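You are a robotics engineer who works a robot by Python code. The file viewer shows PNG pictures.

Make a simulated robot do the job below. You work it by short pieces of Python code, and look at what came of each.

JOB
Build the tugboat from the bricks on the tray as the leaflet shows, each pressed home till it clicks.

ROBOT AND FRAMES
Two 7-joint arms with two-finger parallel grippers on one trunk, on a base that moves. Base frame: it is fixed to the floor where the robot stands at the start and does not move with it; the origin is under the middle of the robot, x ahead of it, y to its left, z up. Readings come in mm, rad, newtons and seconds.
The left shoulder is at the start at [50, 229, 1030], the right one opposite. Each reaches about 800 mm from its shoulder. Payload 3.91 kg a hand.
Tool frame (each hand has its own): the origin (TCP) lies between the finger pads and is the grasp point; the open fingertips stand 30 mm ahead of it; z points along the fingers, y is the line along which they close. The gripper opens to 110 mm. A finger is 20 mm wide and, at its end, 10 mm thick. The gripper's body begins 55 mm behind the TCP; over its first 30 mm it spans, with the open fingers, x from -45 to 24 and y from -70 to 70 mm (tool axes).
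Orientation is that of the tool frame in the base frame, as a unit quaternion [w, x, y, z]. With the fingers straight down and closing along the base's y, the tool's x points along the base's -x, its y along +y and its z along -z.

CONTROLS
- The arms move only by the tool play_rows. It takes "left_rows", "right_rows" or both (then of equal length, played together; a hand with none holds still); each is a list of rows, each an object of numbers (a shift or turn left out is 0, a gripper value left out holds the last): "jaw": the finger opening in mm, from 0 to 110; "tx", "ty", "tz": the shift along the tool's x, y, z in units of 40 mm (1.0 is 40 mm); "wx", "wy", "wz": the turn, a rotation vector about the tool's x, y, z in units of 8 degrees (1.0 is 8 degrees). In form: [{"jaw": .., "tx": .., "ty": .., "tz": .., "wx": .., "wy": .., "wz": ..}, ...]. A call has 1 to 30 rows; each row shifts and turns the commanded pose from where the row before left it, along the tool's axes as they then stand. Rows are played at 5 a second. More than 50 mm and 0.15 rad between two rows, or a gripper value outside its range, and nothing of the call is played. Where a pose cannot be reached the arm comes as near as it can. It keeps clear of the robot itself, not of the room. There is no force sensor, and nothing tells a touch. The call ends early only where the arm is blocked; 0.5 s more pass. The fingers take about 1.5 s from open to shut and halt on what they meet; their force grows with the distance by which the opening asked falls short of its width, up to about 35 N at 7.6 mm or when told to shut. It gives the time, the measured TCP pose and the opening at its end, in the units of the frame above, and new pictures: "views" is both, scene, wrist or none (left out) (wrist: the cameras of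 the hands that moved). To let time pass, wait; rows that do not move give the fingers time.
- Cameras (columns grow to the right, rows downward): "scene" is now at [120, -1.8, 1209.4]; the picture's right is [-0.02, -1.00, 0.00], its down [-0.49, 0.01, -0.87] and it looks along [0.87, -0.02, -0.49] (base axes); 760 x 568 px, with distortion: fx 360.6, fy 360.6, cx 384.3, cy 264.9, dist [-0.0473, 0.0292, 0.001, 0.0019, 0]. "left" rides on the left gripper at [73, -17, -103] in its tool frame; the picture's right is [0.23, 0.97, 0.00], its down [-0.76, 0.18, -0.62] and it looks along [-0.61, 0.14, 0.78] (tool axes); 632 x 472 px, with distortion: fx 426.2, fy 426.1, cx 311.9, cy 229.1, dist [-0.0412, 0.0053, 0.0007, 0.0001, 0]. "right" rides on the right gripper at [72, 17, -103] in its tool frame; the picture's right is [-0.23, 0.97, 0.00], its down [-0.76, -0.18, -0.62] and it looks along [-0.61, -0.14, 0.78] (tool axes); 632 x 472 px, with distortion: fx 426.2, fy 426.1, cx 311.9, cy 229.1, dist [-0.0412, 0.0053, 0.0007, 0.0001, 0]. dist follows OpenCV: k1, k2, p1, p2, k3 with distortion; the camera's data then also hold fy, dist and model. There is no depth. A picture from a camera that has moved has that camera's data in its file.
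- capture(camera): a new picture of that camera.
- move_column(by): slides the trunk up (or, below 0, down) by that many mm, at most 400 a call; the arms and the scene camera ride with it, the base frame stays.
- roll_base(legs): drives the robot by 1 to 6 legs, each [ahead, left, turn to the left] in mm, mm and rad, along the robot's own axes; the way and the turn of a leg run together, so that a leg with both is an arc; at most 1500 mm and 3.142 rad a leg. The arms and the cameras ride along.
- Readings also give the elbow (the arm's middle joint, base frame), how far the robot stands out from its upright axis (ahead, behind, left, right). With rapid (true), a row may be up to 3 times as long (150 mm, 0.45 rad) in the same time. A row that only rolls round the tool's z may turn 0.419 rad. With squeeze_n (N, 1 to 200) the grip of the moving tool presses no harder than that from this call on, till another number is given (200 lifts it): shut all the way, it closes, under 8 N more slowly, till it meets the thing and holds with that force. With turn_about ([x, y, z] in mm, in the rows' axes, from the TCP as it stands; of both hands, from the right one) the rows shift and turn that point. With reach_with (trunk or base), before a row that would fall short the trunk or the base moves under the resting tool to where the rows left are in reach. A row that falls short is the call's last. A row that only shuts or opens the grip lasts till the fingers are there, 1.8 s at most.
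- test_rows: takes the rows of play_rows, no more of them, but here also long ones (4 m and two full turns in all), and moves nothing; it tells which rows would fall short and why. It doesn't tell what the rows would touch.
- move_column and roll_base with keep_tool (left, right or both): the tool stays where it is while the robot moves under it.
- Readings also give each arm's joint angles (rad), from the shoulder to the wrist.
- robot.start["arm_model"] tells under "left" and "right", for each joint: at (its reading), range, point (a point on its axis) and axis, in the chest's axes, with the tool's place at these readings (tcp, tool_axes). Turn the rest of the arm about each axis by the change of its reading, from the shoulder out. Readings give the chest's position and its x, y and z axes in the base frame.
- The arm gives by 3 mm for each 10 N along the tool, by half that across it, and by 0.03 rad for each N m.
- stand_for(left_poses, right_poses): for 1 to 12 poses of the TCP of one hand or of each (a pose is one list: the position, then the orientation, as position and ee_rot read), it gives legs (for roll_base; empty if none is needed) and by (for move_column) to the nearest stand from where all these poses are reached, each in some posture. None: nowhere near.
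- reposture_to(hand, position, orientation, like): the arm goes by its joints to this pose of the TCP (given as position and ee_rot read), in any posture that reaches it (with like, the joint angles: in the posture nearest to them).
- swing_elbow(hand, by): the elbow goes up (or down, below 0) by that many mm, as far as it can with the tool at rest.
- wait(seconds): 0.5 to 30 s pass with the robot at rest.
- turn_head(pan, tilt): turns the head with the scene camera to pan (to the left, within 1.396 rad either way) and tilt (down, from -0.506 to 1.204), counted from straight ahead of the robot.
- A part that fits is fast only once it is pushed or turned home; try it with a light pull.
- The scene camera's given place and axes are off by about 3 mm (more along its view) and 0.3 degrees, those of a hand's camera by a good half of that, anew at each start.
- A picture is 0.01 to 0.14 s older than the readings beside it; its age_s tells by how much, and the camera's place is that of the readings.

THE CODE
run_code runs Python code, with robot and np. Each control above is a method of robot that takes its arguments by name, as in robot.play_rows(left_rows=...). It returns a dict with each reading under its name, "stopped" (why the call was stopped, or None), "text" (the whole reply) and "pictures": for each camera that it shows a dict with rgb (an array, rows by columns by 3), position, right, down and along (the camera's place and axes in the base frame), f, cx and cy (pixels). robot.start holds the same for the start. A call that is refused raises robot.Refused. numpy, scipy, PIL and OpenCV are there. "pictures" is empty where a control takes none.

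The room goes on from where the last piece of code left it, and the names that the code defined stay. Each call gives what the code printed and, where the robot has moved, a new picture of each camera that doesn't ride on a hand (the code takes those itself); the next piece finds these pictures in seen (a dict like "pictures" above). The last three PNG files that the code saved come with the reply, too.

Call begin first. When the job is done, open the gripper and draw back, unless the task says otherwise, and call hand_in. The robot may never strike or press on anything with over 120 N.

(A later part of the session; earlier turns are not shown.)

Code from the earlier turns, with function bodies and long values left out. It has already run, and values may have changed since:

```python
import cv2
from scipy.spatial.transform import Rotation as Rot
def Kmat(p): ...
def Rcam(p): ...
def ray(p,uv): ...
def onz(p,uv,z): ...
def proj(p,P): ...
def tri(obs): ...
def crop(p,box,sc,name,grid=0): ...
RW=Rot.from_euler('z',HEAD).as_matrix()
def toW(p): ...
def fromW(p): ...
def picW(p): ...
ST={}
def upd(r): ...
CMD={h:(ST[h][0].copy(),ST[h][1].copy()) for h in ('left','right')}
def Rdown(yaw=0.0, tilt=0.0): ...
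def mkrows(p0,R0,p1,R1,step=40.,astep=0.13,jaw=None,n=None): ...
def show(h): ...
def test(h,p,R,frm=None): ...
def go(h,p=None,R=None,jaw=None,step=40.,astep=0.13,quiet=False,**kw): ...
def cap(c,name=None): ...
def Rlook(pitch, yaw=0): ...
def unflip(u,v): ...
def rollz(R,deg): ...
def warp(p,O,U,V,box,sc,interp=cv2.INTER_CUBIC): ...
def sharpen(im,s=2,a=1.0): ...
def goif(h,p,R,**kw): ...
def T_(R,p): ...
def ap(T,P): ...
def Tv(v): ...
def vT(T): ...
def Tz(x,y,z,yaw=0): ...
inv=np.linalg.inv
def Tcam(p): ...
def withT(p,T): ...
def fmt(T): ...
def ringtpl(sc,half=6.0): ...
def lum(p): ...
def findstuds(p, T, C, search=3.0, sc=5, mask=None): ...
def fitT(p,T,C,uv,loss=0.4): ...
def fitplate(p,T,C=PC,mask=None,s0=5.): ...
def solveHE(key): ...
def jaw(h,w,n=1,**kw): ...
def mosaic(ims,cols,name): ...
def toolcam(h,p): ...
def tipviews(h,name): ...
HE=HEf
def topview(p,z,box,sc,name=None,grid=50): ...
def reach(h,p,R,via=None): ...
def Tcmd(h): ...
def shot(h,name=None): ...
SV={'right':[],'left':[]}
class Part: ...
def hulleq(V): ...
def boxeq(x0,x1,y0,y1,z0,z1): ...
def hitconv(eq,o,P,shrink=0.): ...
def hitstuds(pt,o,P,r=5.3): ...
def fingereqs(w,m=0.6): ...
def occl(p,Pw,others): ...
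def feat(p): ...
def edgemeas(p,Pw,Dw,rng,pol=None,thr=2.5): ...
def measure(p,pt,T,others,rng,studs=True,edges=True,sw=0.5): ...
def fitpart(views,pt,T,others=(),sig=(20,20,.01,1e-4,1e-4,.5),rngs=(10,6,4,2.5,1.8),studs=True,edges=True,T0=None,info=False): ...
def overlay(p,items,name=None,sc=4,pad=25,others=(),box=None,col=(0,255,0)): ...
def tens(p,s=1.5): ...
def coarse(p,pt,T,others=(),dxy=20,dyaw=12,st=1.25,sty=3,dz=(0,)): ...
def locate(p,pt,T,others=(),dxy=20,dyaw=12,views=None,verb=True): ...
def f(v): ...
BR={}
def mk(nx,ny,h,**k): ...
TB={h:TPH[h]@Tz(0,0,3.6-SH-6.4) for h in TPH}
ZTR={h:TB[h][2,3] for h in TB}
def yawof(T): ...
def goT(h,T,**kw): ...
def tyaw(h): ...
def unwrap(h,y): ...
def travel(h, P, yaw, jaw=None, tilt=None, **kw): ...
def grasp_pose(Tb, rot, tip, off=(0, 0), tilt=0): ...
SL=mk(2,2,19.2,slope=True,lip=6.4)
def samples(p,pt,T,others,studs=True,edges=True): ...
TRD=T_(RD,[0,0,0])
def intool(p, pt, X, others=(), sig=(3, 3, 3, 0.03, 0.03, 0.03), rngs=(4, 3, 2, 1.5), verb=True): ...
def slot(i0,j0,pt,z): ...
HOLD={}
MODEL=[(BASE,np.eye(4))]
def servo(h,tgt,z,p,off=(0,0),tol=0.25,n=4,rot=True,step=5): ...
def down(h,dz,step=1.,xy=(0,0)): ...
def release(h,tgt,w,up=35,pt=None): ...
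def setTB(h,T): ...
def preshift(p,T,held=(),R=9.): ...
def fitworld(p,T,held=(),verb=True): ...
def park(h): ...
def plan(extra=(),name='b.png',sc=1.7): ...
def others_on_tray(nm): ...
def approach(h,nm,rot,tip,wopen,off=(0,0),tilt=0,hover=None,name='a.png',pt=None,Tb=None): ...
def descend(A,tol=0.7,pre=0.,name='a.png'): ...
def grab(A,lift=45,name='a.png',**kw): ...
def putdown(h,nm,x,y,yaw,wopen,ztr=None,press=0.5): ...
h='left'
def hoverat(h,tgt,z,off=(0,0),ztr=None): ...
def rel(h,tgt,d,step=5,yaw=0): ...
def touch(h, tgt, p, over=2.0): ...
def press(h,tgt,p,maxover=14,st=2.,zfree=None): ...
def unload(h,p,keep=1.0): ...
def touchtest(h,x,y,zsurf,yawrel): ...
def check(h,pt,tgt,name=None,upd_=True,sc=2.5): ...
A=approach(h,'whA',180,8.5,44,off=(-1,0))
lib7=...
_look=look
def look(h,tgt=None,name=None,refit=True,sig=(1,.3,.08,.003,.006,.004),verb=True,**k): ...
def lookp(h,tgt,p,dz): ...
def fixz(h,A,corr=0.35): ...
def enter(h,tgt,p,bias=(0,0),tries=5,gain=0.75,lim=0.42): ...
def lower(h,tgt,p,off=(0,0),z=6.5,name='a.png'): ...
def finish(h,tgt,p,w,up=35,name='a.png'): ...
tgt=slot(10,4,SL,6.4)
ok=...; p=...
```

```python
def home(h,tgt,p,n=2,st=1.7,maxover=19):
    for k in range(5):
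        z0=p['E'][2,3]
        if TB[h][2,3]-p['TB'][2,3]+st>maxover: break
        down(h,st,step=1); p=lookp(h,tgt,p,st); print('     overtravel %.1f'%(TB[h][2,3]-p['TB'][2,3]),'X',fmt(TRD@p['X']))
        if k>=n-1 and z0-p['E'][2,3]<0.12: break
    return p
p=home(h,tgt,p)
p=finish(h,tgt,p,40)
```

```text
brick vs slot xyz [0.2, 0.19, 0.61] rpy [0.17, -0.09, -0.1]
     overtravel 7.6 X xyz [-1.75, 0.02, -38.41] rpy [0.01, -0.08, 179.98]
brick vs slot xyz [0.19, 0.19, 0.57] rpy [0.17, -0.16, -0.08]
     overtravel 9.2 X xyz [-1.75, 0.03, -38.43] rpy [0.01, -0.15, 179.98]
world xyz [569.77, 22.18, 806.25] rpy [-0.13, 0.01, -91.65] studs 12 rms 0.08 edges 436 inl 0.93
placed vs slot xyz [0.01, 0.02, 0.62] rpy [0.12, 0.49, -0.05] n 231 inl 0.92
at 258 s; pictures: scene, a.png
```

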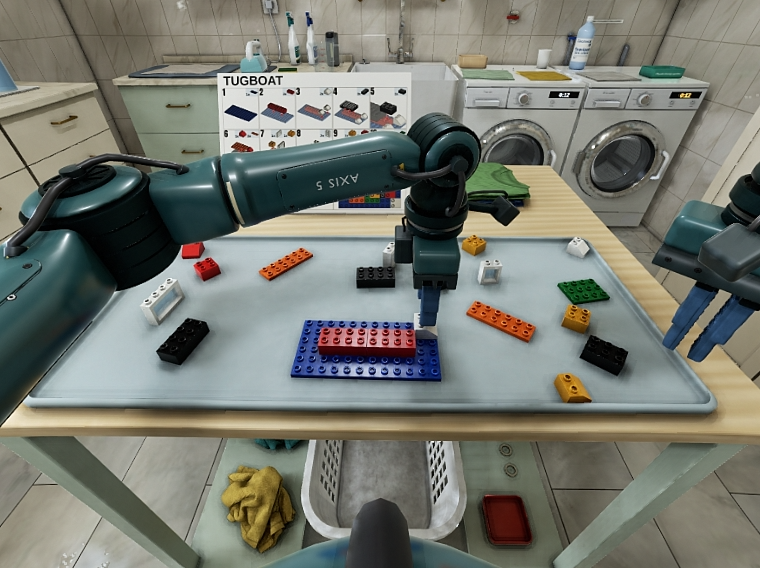

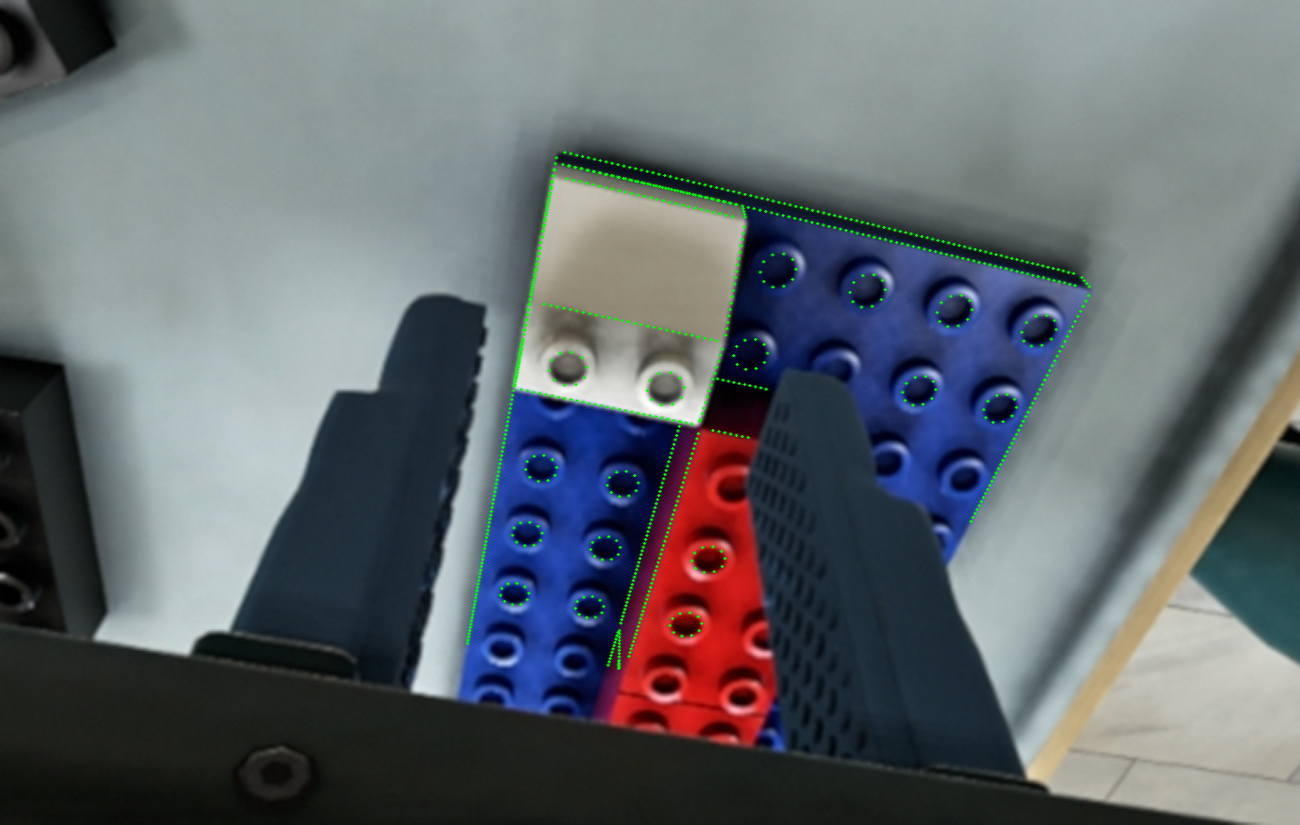

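```python
park('left')
h='right'
travel(h,[700,-300,930],-60,jaw=80)
goif(h,[765,-345,890],Rdown(-40,10)); q1=shot(h)
goif(h,[750,-335,900],Rdown(-100,5)); q2=shot(h)
T=locate(q1,SL,BR['whB'][1],dxy=6,dyaw=6); T=locate(q2,SL,T,dxy=6,dyaw=6); BR['whB']=(SL,T)
mosaic([cv2.resize(q['rgb'][:330],None,fx=1.3,fy=1.3,interpolation=cv2.INTER_CUBIC) for q in (q1,q2)],2,'a.png')
ims=[topview(q,ZTR[h]+z,(760,870,-430,-320),4,grid=10) for z in (0,10) for q in (SV['right'][2],q1,q2)]
mosaic(ims,3,'b.png')
```

```text
left p [466.8 288.5 957.8] err [-3.2 -1.5 -2.2] rerr(deg) [-0.2  -0.12 -0.09] w 40.2 j [ 1.72  1.25 -1.29  2.2  -1.27  1.88 -1.36] t 261.9
right p [ 698.2 -300.6  926.3] err [-1.8 -0.6 -3.7] rerr(deg) [-0.13  0.3  -0.05] w 79.8 j [ 1.66  0.72 -1.44  1.2  -1.58  1.78 -1.61] t 263.5
right p [ 763.5 -346.2  888.6] err [-1.5 -1.2 -1.4] rerr(deg) [-0.11  0.01  0.39] w 79.8 j [ 1.62  0.62 -1.5   0.92 -1.75  1.58 -2.15] t 264.6
right p [ 749.9 -335.   897.4] err [-0.1  0.  -2.6] rerr(deg) [-0.25  0.05 -0.14] w 79.8 j [ 1.63  0.55 -1.47  0.8  -1.71  1.74 -1.15] t 266.8
xyz [806.89, -368.68, 805.53] rpy [0.0, -0.0, -134.92] n 225 inl 0.93 med 0.28
xyz [805.27, -370.54, 805.53] rpy [0.0, -0.0, -134.05] n 185 inl 0.75 med 0.31
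at 267 s; pictures: scene, a.png, b.png
```

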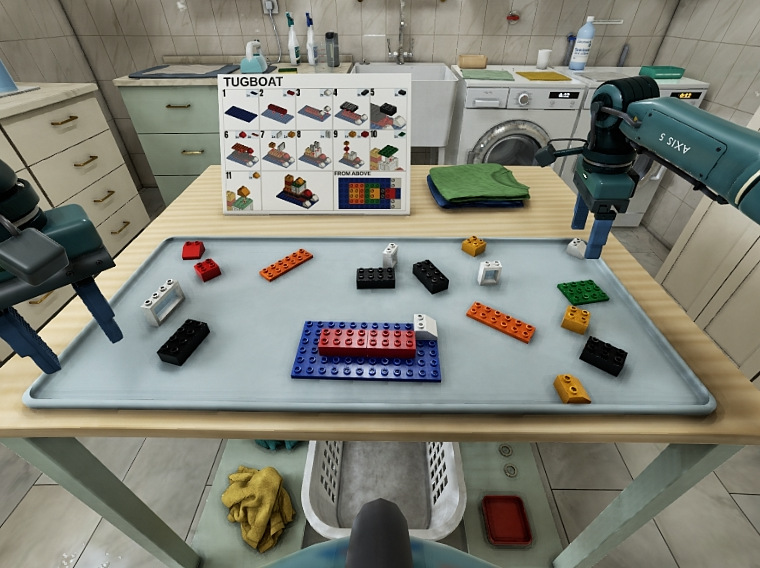

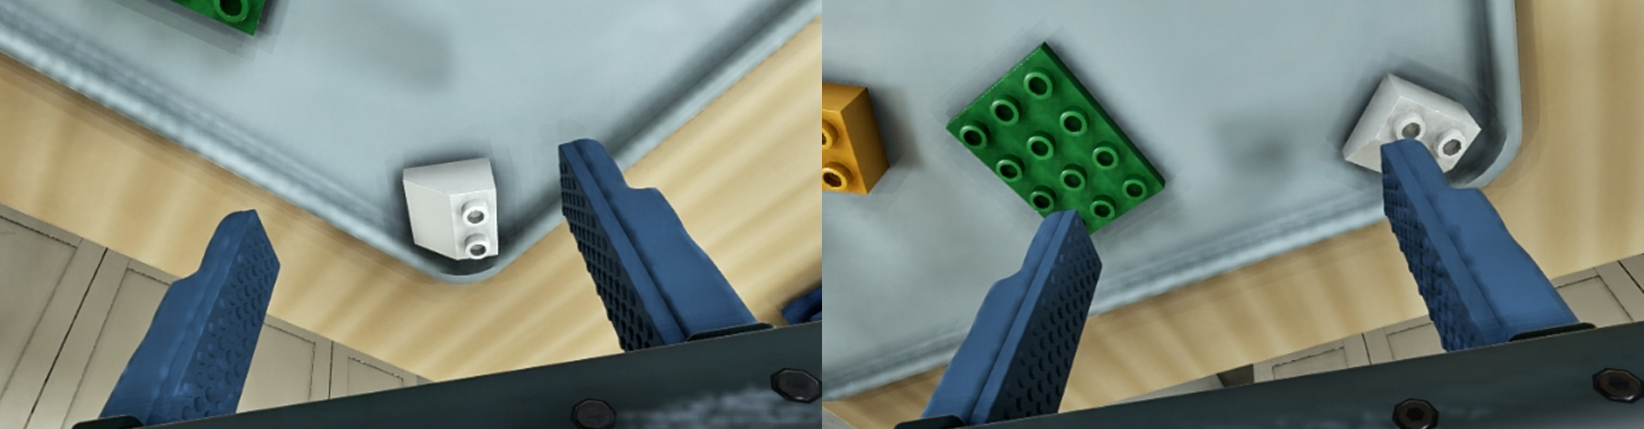

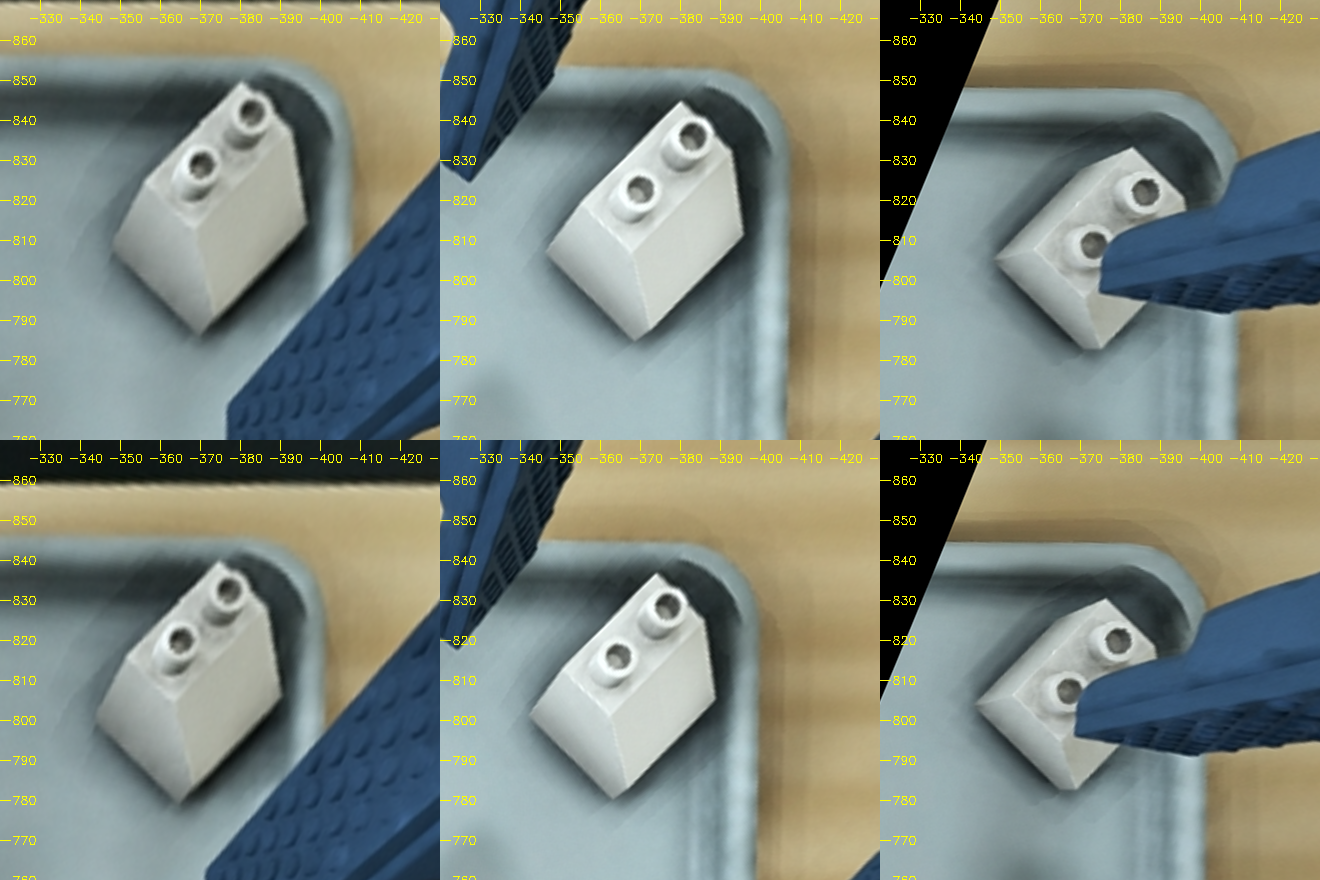

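```python
Tb=Tz(806.5,-369.3,ZTR[h],-134.4); BR['whB']=(SL,Tb)
for t in (-8,-12,-16,-20):
    G=grasp_pose(Tb,0,15,(-4,0),t); print(t,reach(h,G[:3,3],G[:3,:3],via=[(G[:3,3]+[0,0,40],G[:3,:3])]))
```

```text
-8 right hand would fall short: row 2, 3 (row 2: the arm is stretched; short by 23.0 mm and 0.192 rad; no clear posture reaches the last pose from here; it does with the base 100.0 mm ahead and 0.0 to the left; it does with the tool 
-12 right hand would fall short: row 2, 3 (row 2: the arm is stretched; short by 13.0 mm and 0.105 rad; no clear posture reaches the last pose from here; it does with the base 100.0 mm ahead and 0.0 to the left; it does with the tool 
-16 every row is in reach
-20 every row is in reach
at 267 s; pictures: scene
```

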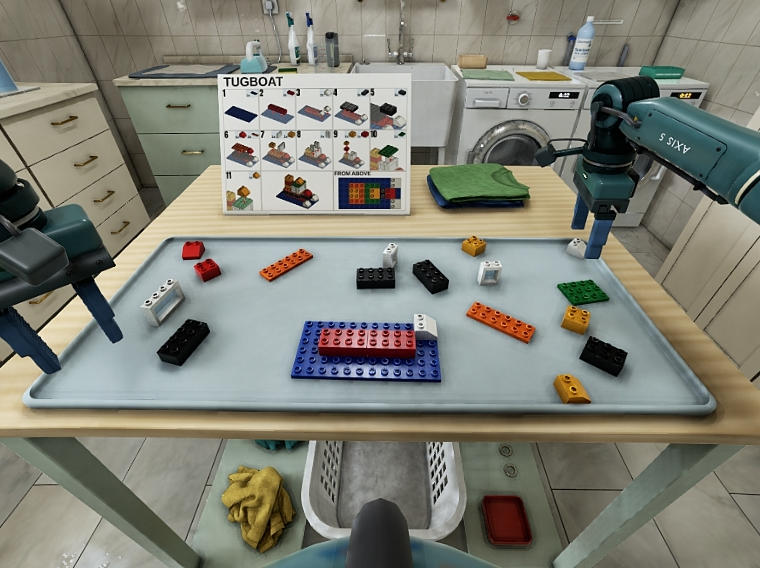

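```python
def chestT(r):
    return T_(RW.T@np.array(r['chest axes']).T,toW(r['chest position']))
def turnbase(a):
    before={k:ST[k][0].copy() for k in CMD}; C0=chestT(ST['r'])
    r=upd(robot.roll_base(legs=[[0,0,a]])); print(r['stopped'])
    C1=chestT(r); dy=yawof(C1)-yawof(C0); Rz=Rot.from_euler('z',dy,degrees=True).as_matrix()
    t=np.mean([ST[k][0]-Rz@before[k] for k in CMD],0); t[2]=0
    for k in CMD: CMD[k]=(Rz@CMD[k][0]+t,Rz@CMD[k][1]); show(k)
    print('chest',fmt(C1)); return r
print(fmt(chestT(ST['r'])))
go(h,[700,-320,950],step=20,quiet=True); park('right')
r=turnbase(0.26)
for P in ([806,-369,850],[812,-170,842]): print(reach(h,P,Rdown(-134),via=[([740,-300,920],Rdown(-134))]))
```

```text
xyz [134.39, 1.36, 1031.6] rpy [-0.01, -0.0, 0.08]
right p [ 471.6 -290.7  957.4] err [ 1.6 -0.7 -2.6] rerr(deg) [ 0.    0.   -0.19] w 79.8 j [ 1.76  1.26 -1.35  2.19 -1.29  1.85 -1.37] t 270.1
None
left p [379.9 365.6 957.3] err [-2.  -1.2 -2.7] rerr(deg) [-0.09 -0.07 -0.03] w 40.2 j [ 1.71  1.26 -1.3   2.2  -1.28  1.87 -1.36] t 271.5
right p [ 535.4 -193.4  955.9] err [ 2.2 -0.3 -4.1] rerr(deg) [ 0.01  0.11 -0.23] w 79.8 j [ 1.76  1.26 -1.35  2.19 -1.28  1.86 -1.37] t 271.5
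chest xyz [133.68, 0.21, 1032.5] rpy [0.01, 0.0, 15.2]
every row is in reach
every row is in reach
at 271 s; pictures: scene
```

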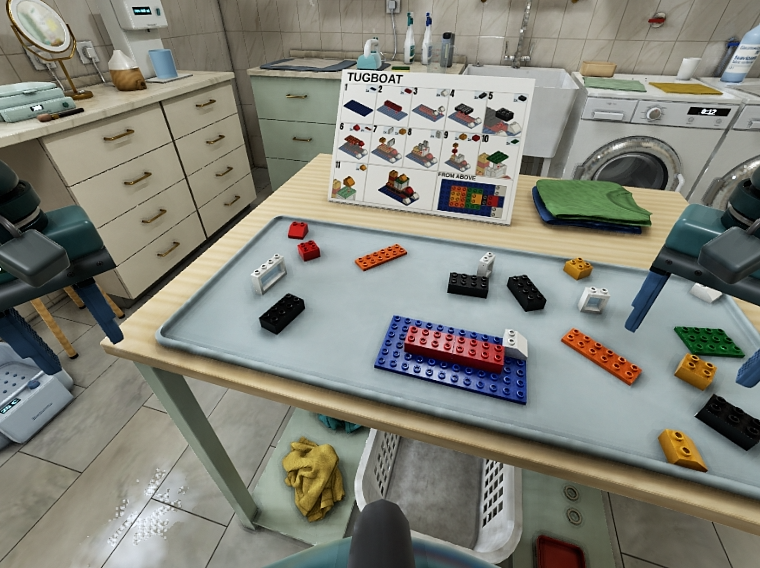

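```python
A=approach(h,'whB',0,14,41,off=(-5,0))
```

```text
right p [ 812.2 -365.5  891.2] err [ 2.2  0.3 -3.8] rerr(deg) [-0.02  0.26 -0.08] w 41.0 j [ 1.63  0.84 -1.48  0.62 -1.66  1.69 -0.75] t 275.1
high  xyz [802.82, -369.69, 805.53] rpy [0.0, -0.0, -134.06] 233 0.81
hover xyz [804.83, -369.23, 808.12] rpy [0.0, -0.0, -133.92] 245 0.88
at 276 s; pictures: scene, a.png
```

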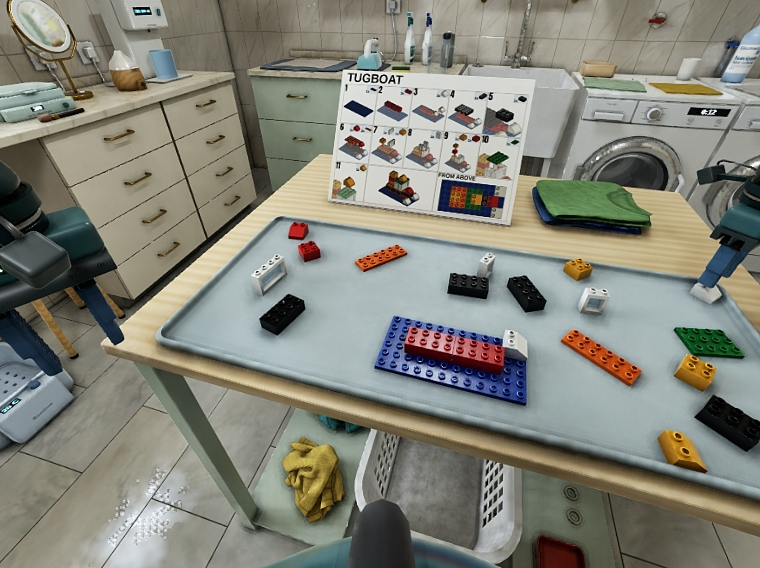

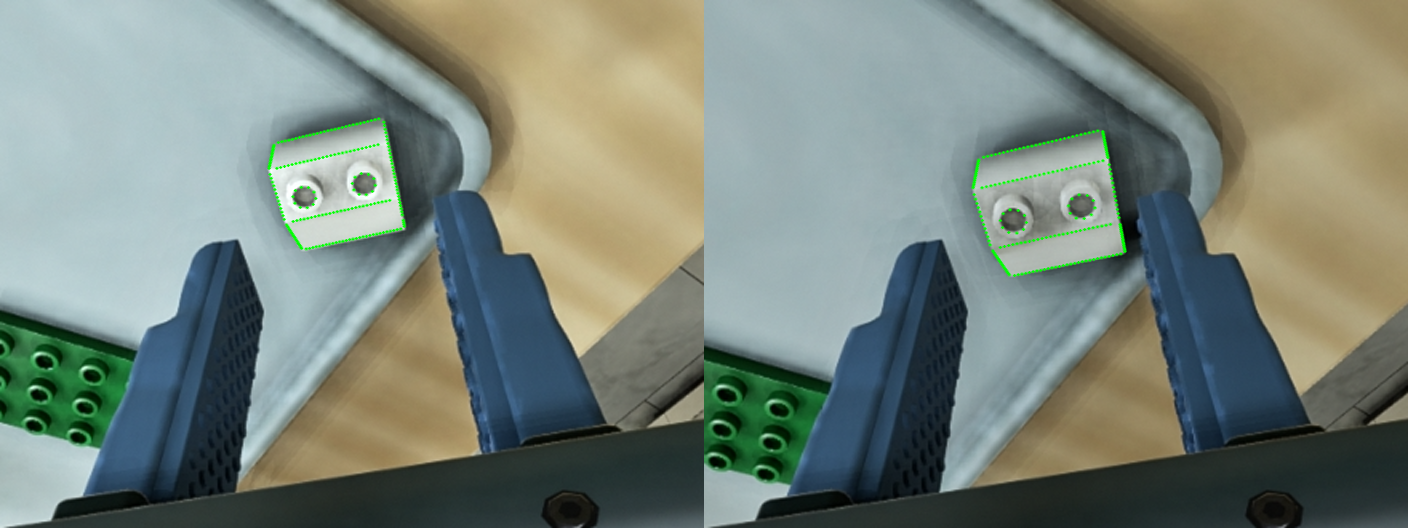

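```python
ERR={'left':[],'right':[]}
_go=go
def go(h,*a,**k):
    ok=_go(h,*a,**k); ERR[h].append(ST[h][0]-CMD[h][0]); return ok
ZRD={'left':805.3,'right':804.25}
def resync(h,n=3):
    e=np.mean(ERR[h][-n:],0); CMD[h]=(CMD[h][0]+e,CMD[h][1]); ERR[h].clear(); ZTR[h]=ZRD[h]; TB[h][2,3]=ZRD[h]; print('resync',h,e.round(1))
ZTR[h]=808.1
if descend(A):
    grab(A,lift=20,name='b.png')
    if ST[h+'_w']>25:
        go(h,CMD[h][0]+[-45,45,25],step=15)
        putdown(h,'whB',545,-135,-100,44)
        resync(h,1)
```

```text
grasp err xyz [0.26, 0.5, -1.04] rpy [-0.0, -0.0, -0.11] 234 0.86
grasp err xyz [0.92, -0.36, 0.82] rpy [0.0, 0.0, -0.05] 231 0.87
grasp err xyz [-0.69, 0.8, -0.62] rpy [0.0, 0.0, -0.07] 233 0.87
width 30.3
in hand xyz [4.19, -0.06, -44.38] rpy [0.04, -0.02, -0.31] n 186 inl 0.87
width 30.3
right p [ 764.3 -322.4  895.8] err [ 1.9 -1.  -1.1] rerr(deg) [-0.22  0.14 -0.4 ] w 30.3 j [ 1.61  1.03 -1.45  1.13 -1.62  1.72 -0.43] t 282.4
right p [ 547.2 -129.8  907. ] err [ 1.4  1.1 -0.5] rerr(deg) [-0.11  0.04 -0.25] w 30.3 j [ 1.64  1.06 -1.42  2.16 -1.42  1.73 -0.01] t 285.1
right p [ 549.1 -130.1  849. ] err [ 3.3  0.8 -2. ] rerr(deg) [-0.12  0.2  -0.31] w 30.3 j [ 1.51  1.08 -1.48  2.18 -1.57  1.62 -0.02] t 287.2
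resync right [ 2.1  1.2 -1. ]
at 289 s; pictures: scene, a.png, b.png
```

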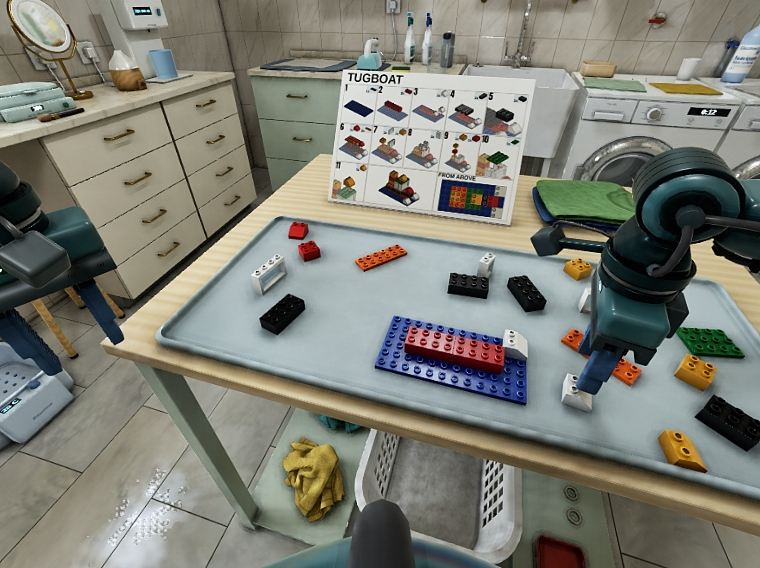

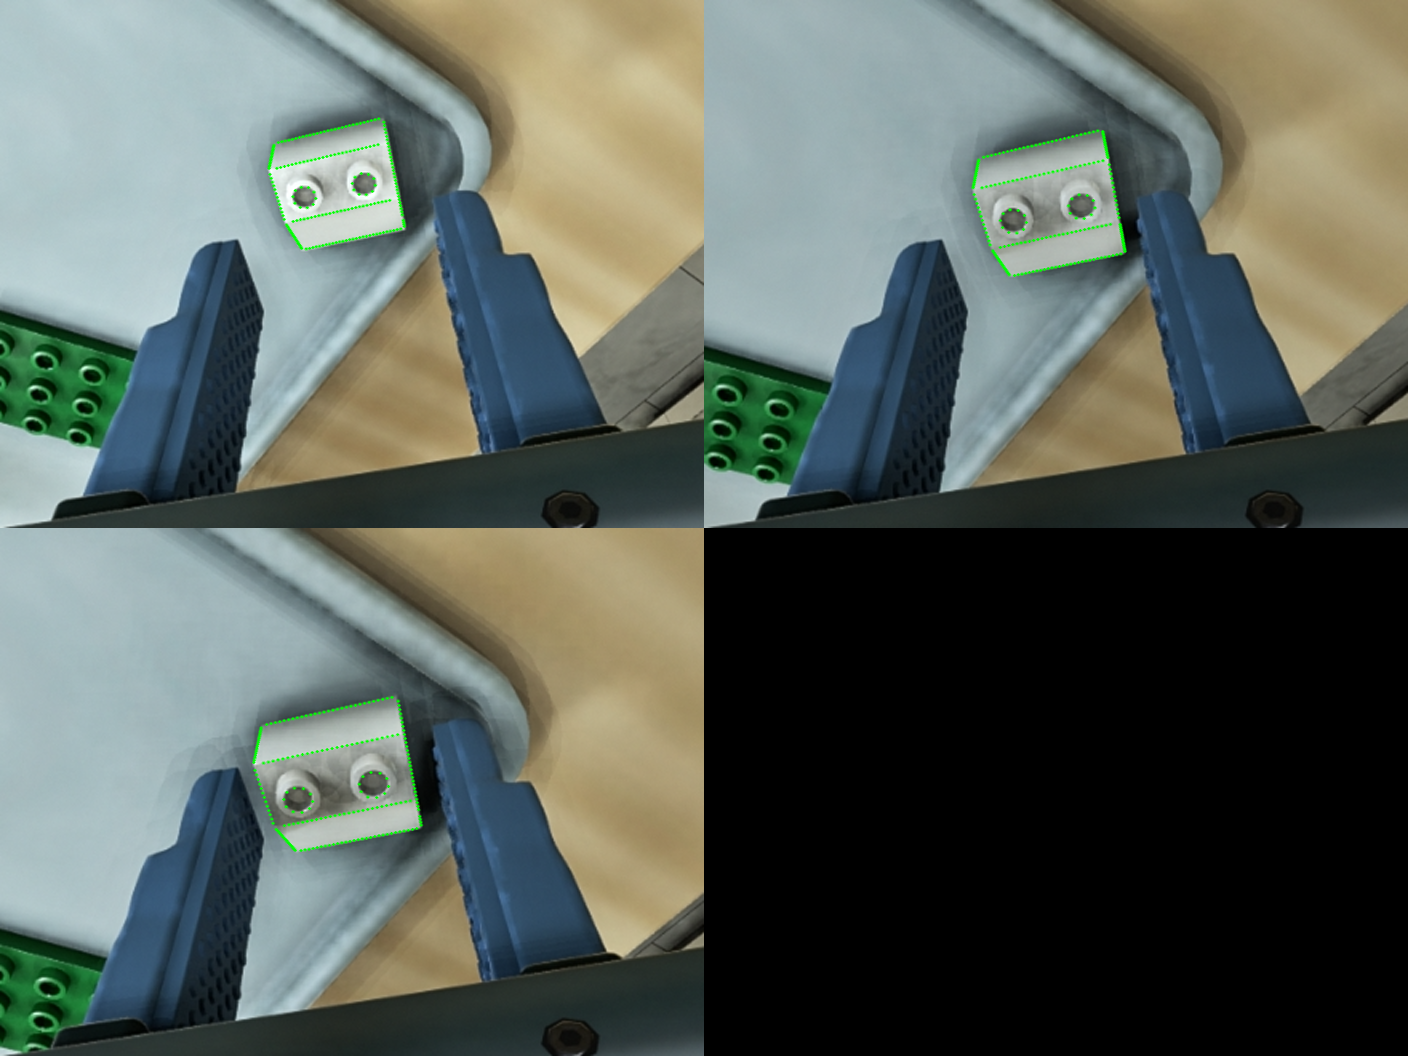

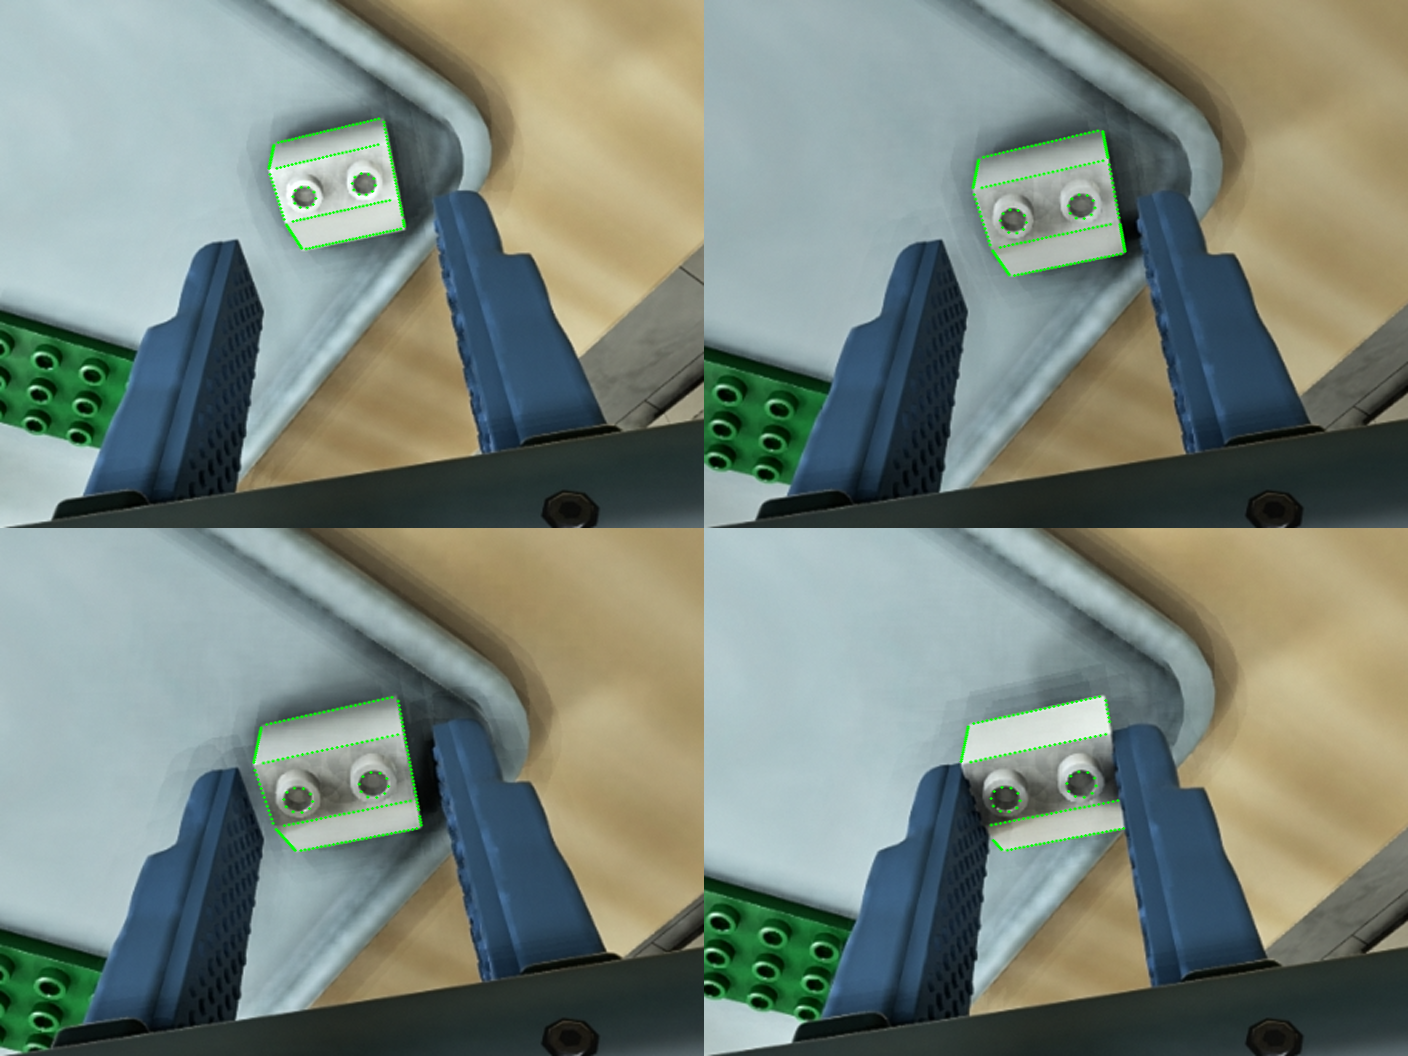

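```python
A=approach(h,'whB',0,8.5,44,off=(-1,0))
if A and descend(A):
    grab(A,name='b.png'); fixz(h,A,0.2)
    tgt=slot(10,0,SL,6.4)
    p=hoverat(h,tgt,27,off=(2,-2))
```

```text
right p [ 545.7 -133.8  894.7] err [ 0.5  0.2 -0.3] rerr(deg) [-0.09  0.24 -0.  ] w 44.4 j [ 1.66  1.09 -1.48  2.18 -1.44  1.69 -0.02] t 290.2
high  xyz [547.35, -134.45, 804.25] rpy [0.0, -0.0, -100.24] 248 0.87
hover xyz [547.84, -133.99, 806.49] rpy [0.0, -0.0, -99.69] 234 0.85
grasp err xyz [0.3, -0.84, 0.49] rpy [-0.0, -0.0, -0.07] 248 0.88
width 30.4
in hand xyz [1.39, -0.01, -38.11] rpy [0.05, 0.22, -0.23] n 175 inl 0.84
width 30.4
held xyz [1.21, 0.02, -37.81] rpy [0.05, 0.22, -0.23]
right p [536.4 -54.7 899. ] err [ 2.7  2.2 -1.1] rerr(deg) [-0.04  0.32 -0.44] w 30.4 j [ 1.63  0.81 -1.44  2.1  -1.44  1.7   0.03] t 297.4
brick vs slot xyz [-2.51, 1.93, 50.13] rpy [-0.71, 0.3, -0.5]
world xyz [567.9, 21.02, 806.6] rpy [0.34, 0.14, -91.35] studs 5 rms 0.22 edges 446 inl 0.90
in hand xyz [1.19, 0.06, -37.83] rpy [0.09, 0.39, -0.24] n 176 inl 0.80
brick vs slot xyz [4.33, -3.15, 25.04] rpy [-0.25, 0.25, -0.28]
at 299 s; pictures: scene, b.png, a.png
```

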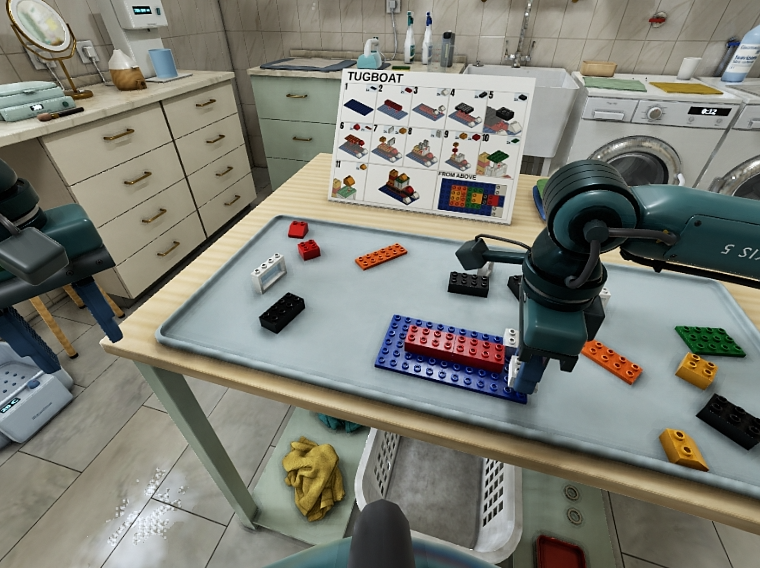

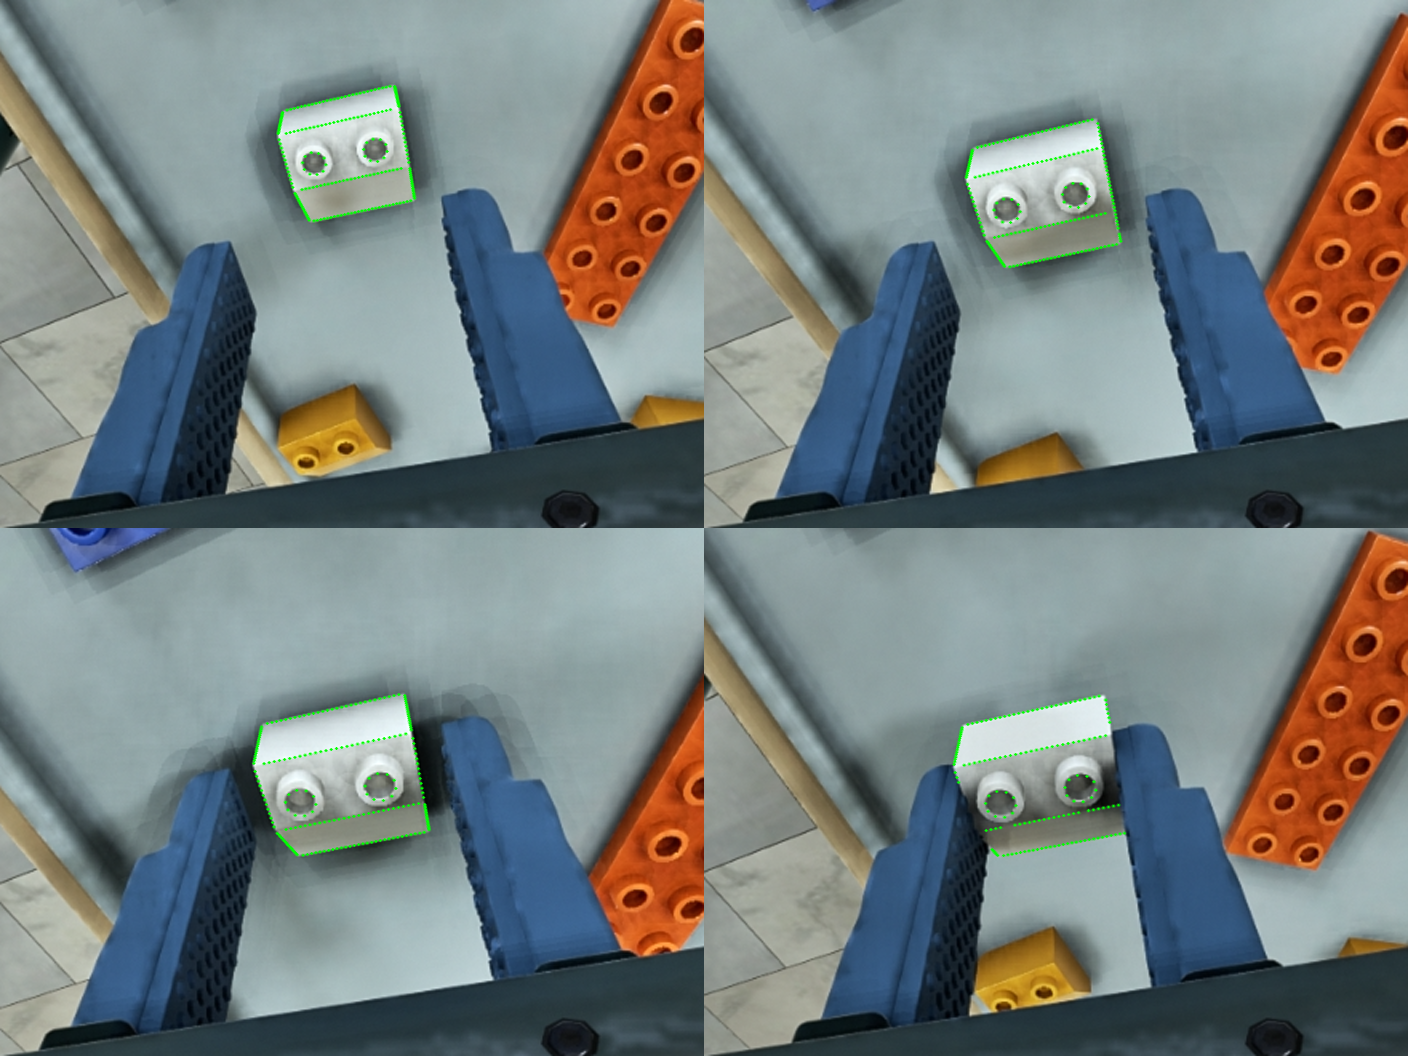

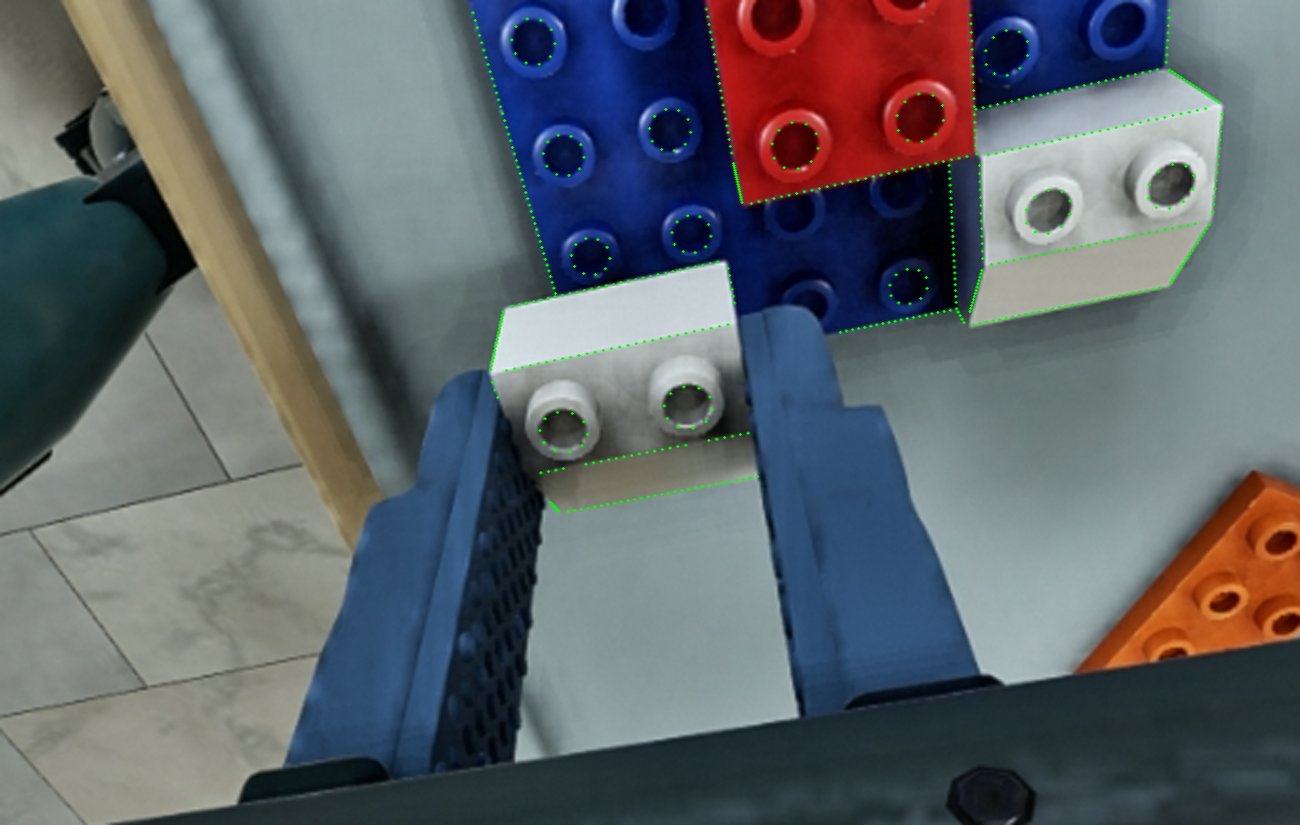

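```python
def seat(h,tgt,p,off=(0,0),maxover=11,tries=4,**k):
    setTB(h,p['TB']); TB[h][2,3]=p['TB'][2,3]
    p=lower(h,tgt,p,off=off)
    p,ok=enter(h,tgt,p,tries=tries,**k)
    if ok:
        p,ok=press(h,tgt,p,maxover=maxover); print('down',ok)
        if ok: p=home(h,tgt,p)
    overlay(p,p['items'],'b.png',sc=2.5,box=(60,0,580,330)); return p,ok
p,ok=seat(h,tgt,p,off=(1,-1))
if ok: p=finish(h,tgt,p,40)
```

```text
world xyz [569.66, 21.91, 805.74] rpy [0.14, -0.44, -91.51] studs 5 rms 0.20 edges 464 inl 0.93
in hand xyz [1.3, 0.01, -37.82] rpy [0.08, 0.2, -0.25] n 179 inl 0.83
brick vs slot xyz [2.32, -2.7, 6.4] rpy [-0.06, 0.64, 0.15]
brick vs slot xyz [0.59, -0.33, 6.48] rpy [-0.04, 0.6, 0.2]
brick vs slot xyz [-0.51, -0.5, 5.39] rpy [-0.02, 0.66, 0.2]
brick vs slot xyz [0.02, 0.69, 6.42] rpy [-0.13, 0.6, 0.16]
brick vs slot xyz [0.38, -0.1, 5.38] rpy [0.0, 0.64, 0.2]
 touch: brick vs slot xyz [0.01, 0.12, 3.65] rpy [-0.14, 0.63, 0.07]
entered
brick vs slot xyz [-0.09, 0.17, 3.49] rpy [-0.04, 0.57, 0.06]
     overtravel 3.0 X xyz [1.2, 0.06, -37.61] rpy [0.07, 0.17, -0.23]
brick vs slot xyz [-0.08, 0.2, 2.04] rpy [0.09, 0.54, 0.12]
     overtravel 3.7 X xyz [1.21, 0.07, -37.61] rpy [0.07, 0.1, -0.2]
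brick vs slot xyz [-0.07, 0.2, 0.67] rpy [0.1, 0.23, 0.16]
     overtravel 4.4 X xyz [1.24, 0.08, -37.63] rpy [0.08, -0.23, -0.16]
down True
brick vs slot xyz [-0.09, 0.19, 0.68] rpy [-0.15, 0.01, 0.11]
     overtravel 5.8 X xyz [1.24, 0.08, -37.65] rpy [0.08, -0.34, -0.16]
brick vs slot xyz [-0.09, 0.19, 0.68] rpy [-0.14, 0.01, 0.11]
     overtravel 7.5 X xyz [1.24, 0.09, -37.65] rpy [0.08, -0.33, -0.16]
world xyz [568.75, 21.96, 805.21] rpy [0.34, -0.16, -91.31] studs 5 rms 0.22 edges 449 inl 0.95
placed vs slot xyz [0.01, 0.01, 0.65] rpy [-0.45, -0.47, 0.03] n 245 inl 0.96
at 310 s; pictures: scene, b.png, a.png
```

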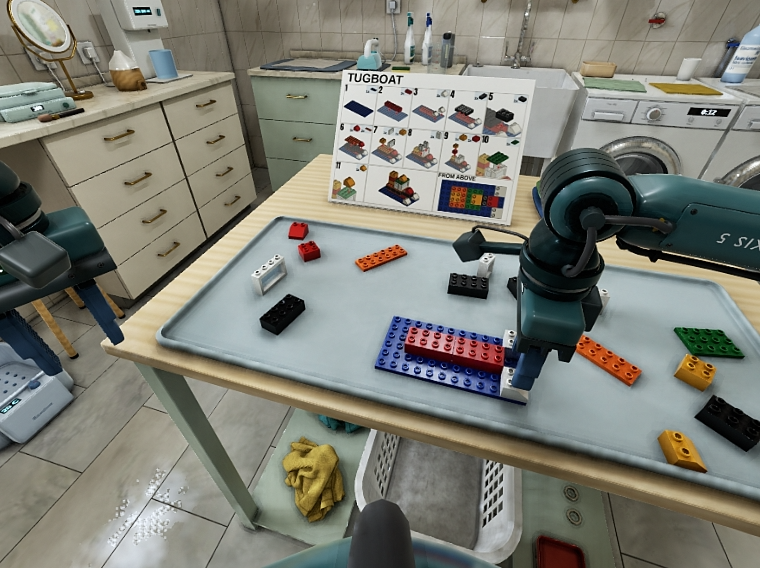

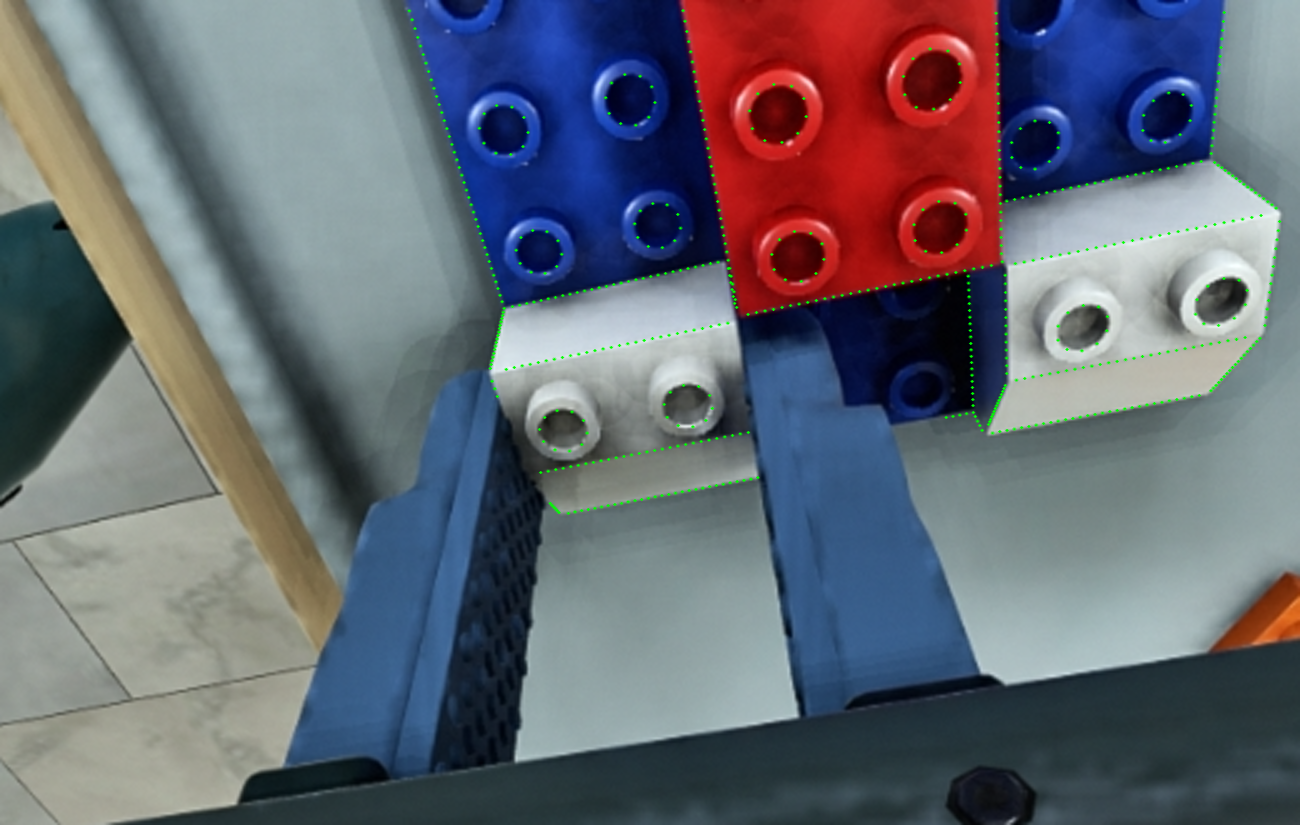

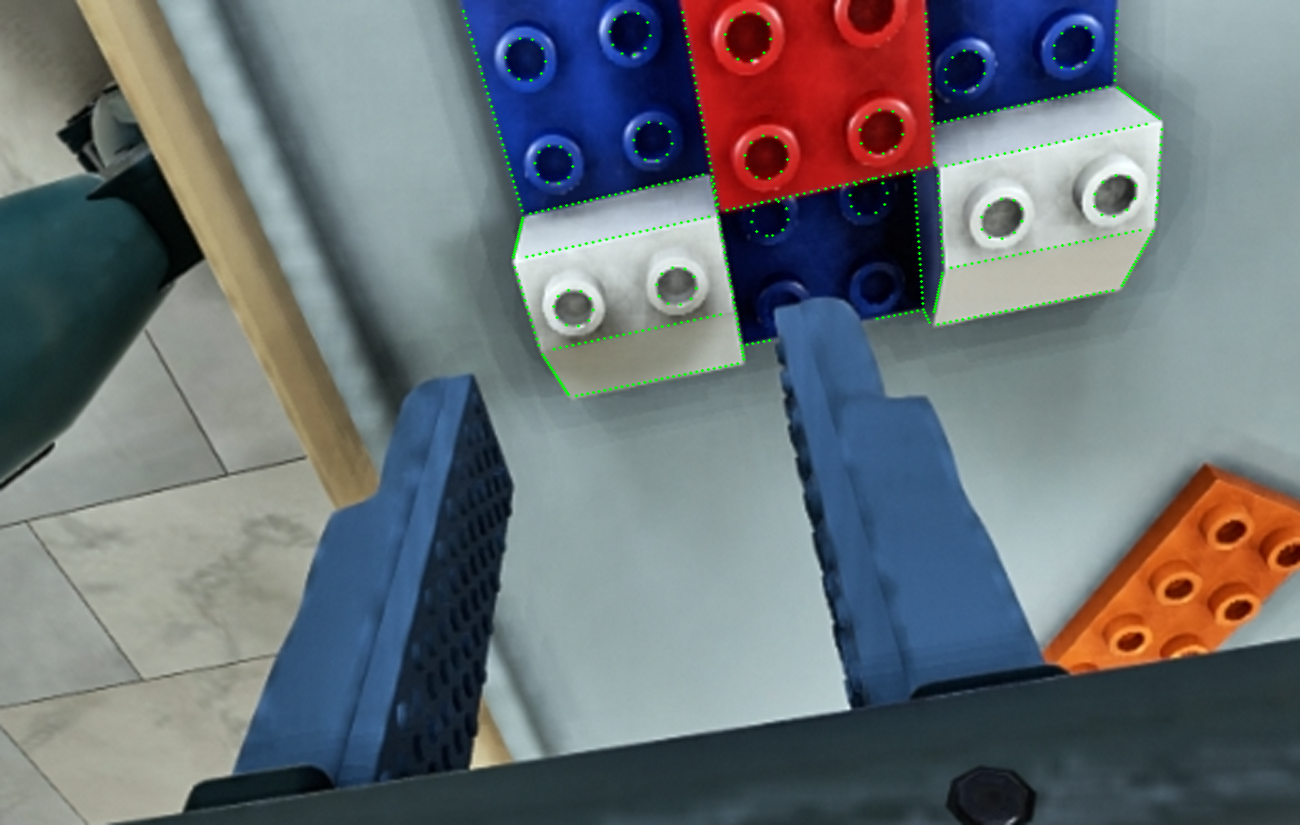

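```python
def viewpose(h,target,yaw,dist=175,elev=20,aim=26):
    d=np.array([np.cos(np.radians(yaw))*np.cos(np.radians(elev)),np.sin(np.radians(yaw))*np.cos(np.radians(elev)),-np.sin(np.radians(elev))])
    cam=np.array(target)-dist*d; R=Rdown(yaw,90-elev-aim)
    return cam-R@HE[h][:3,3],R
go(h,CMD[h][0]+[0,0,50],step=20,quiet=True)
P,R=viewpose(h,ap(TB[h],[[85,-45,8]])[0],50,dist=185,elev=20,aim=20); print(P)
travel(h,[P[0],P[1],930],50,jaw=110)
if goif(h,[P[0],P[1],930],R) and goif(h,P,R,step=15):
    p=shot(h); T=fitworld(p,TB[h])
    c=proj(p,ap(T,[[70,-35,12]]))[0].astype(int)
    crop(p,(max(0,c[0]-150),max(0,c[1]-80),c[0]+130,c[1]+80),5,'a.png')
    overlay(p,[(q,T@Y) for q,Y in MODEL],'b.png',sc=5,box=(max(0,c[0]-150),max(0,c[1]-80),c[0]+130,c[1]+80))
```

```text
[ 502.61984316 -110.05281032  865.84825464]
right p [ 502.2 -109.5  929. ] err [-0.4  0.5 -1. ] rerr(deg) [-0.16  0.03 -0.09] w 110.0 j [ 1.54  0.98 -1.21  2.28 -1.36  1.84 -2.43] t 316.1
NOT REACHED [np.float64(502.61984315975485), np.float64(-110.05281031906055), 930] right hand would fall short: row 3, 4 (row 3: joint 4 at its end (1 is at the shoulder); short by 2.0 mm and 0.227 rad; the last pose is in reach with the trunk moved by -150.0 mm; with reach_with the robot looks for a place from which the rows are in reach)
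at 316 s; pictures: scene
```

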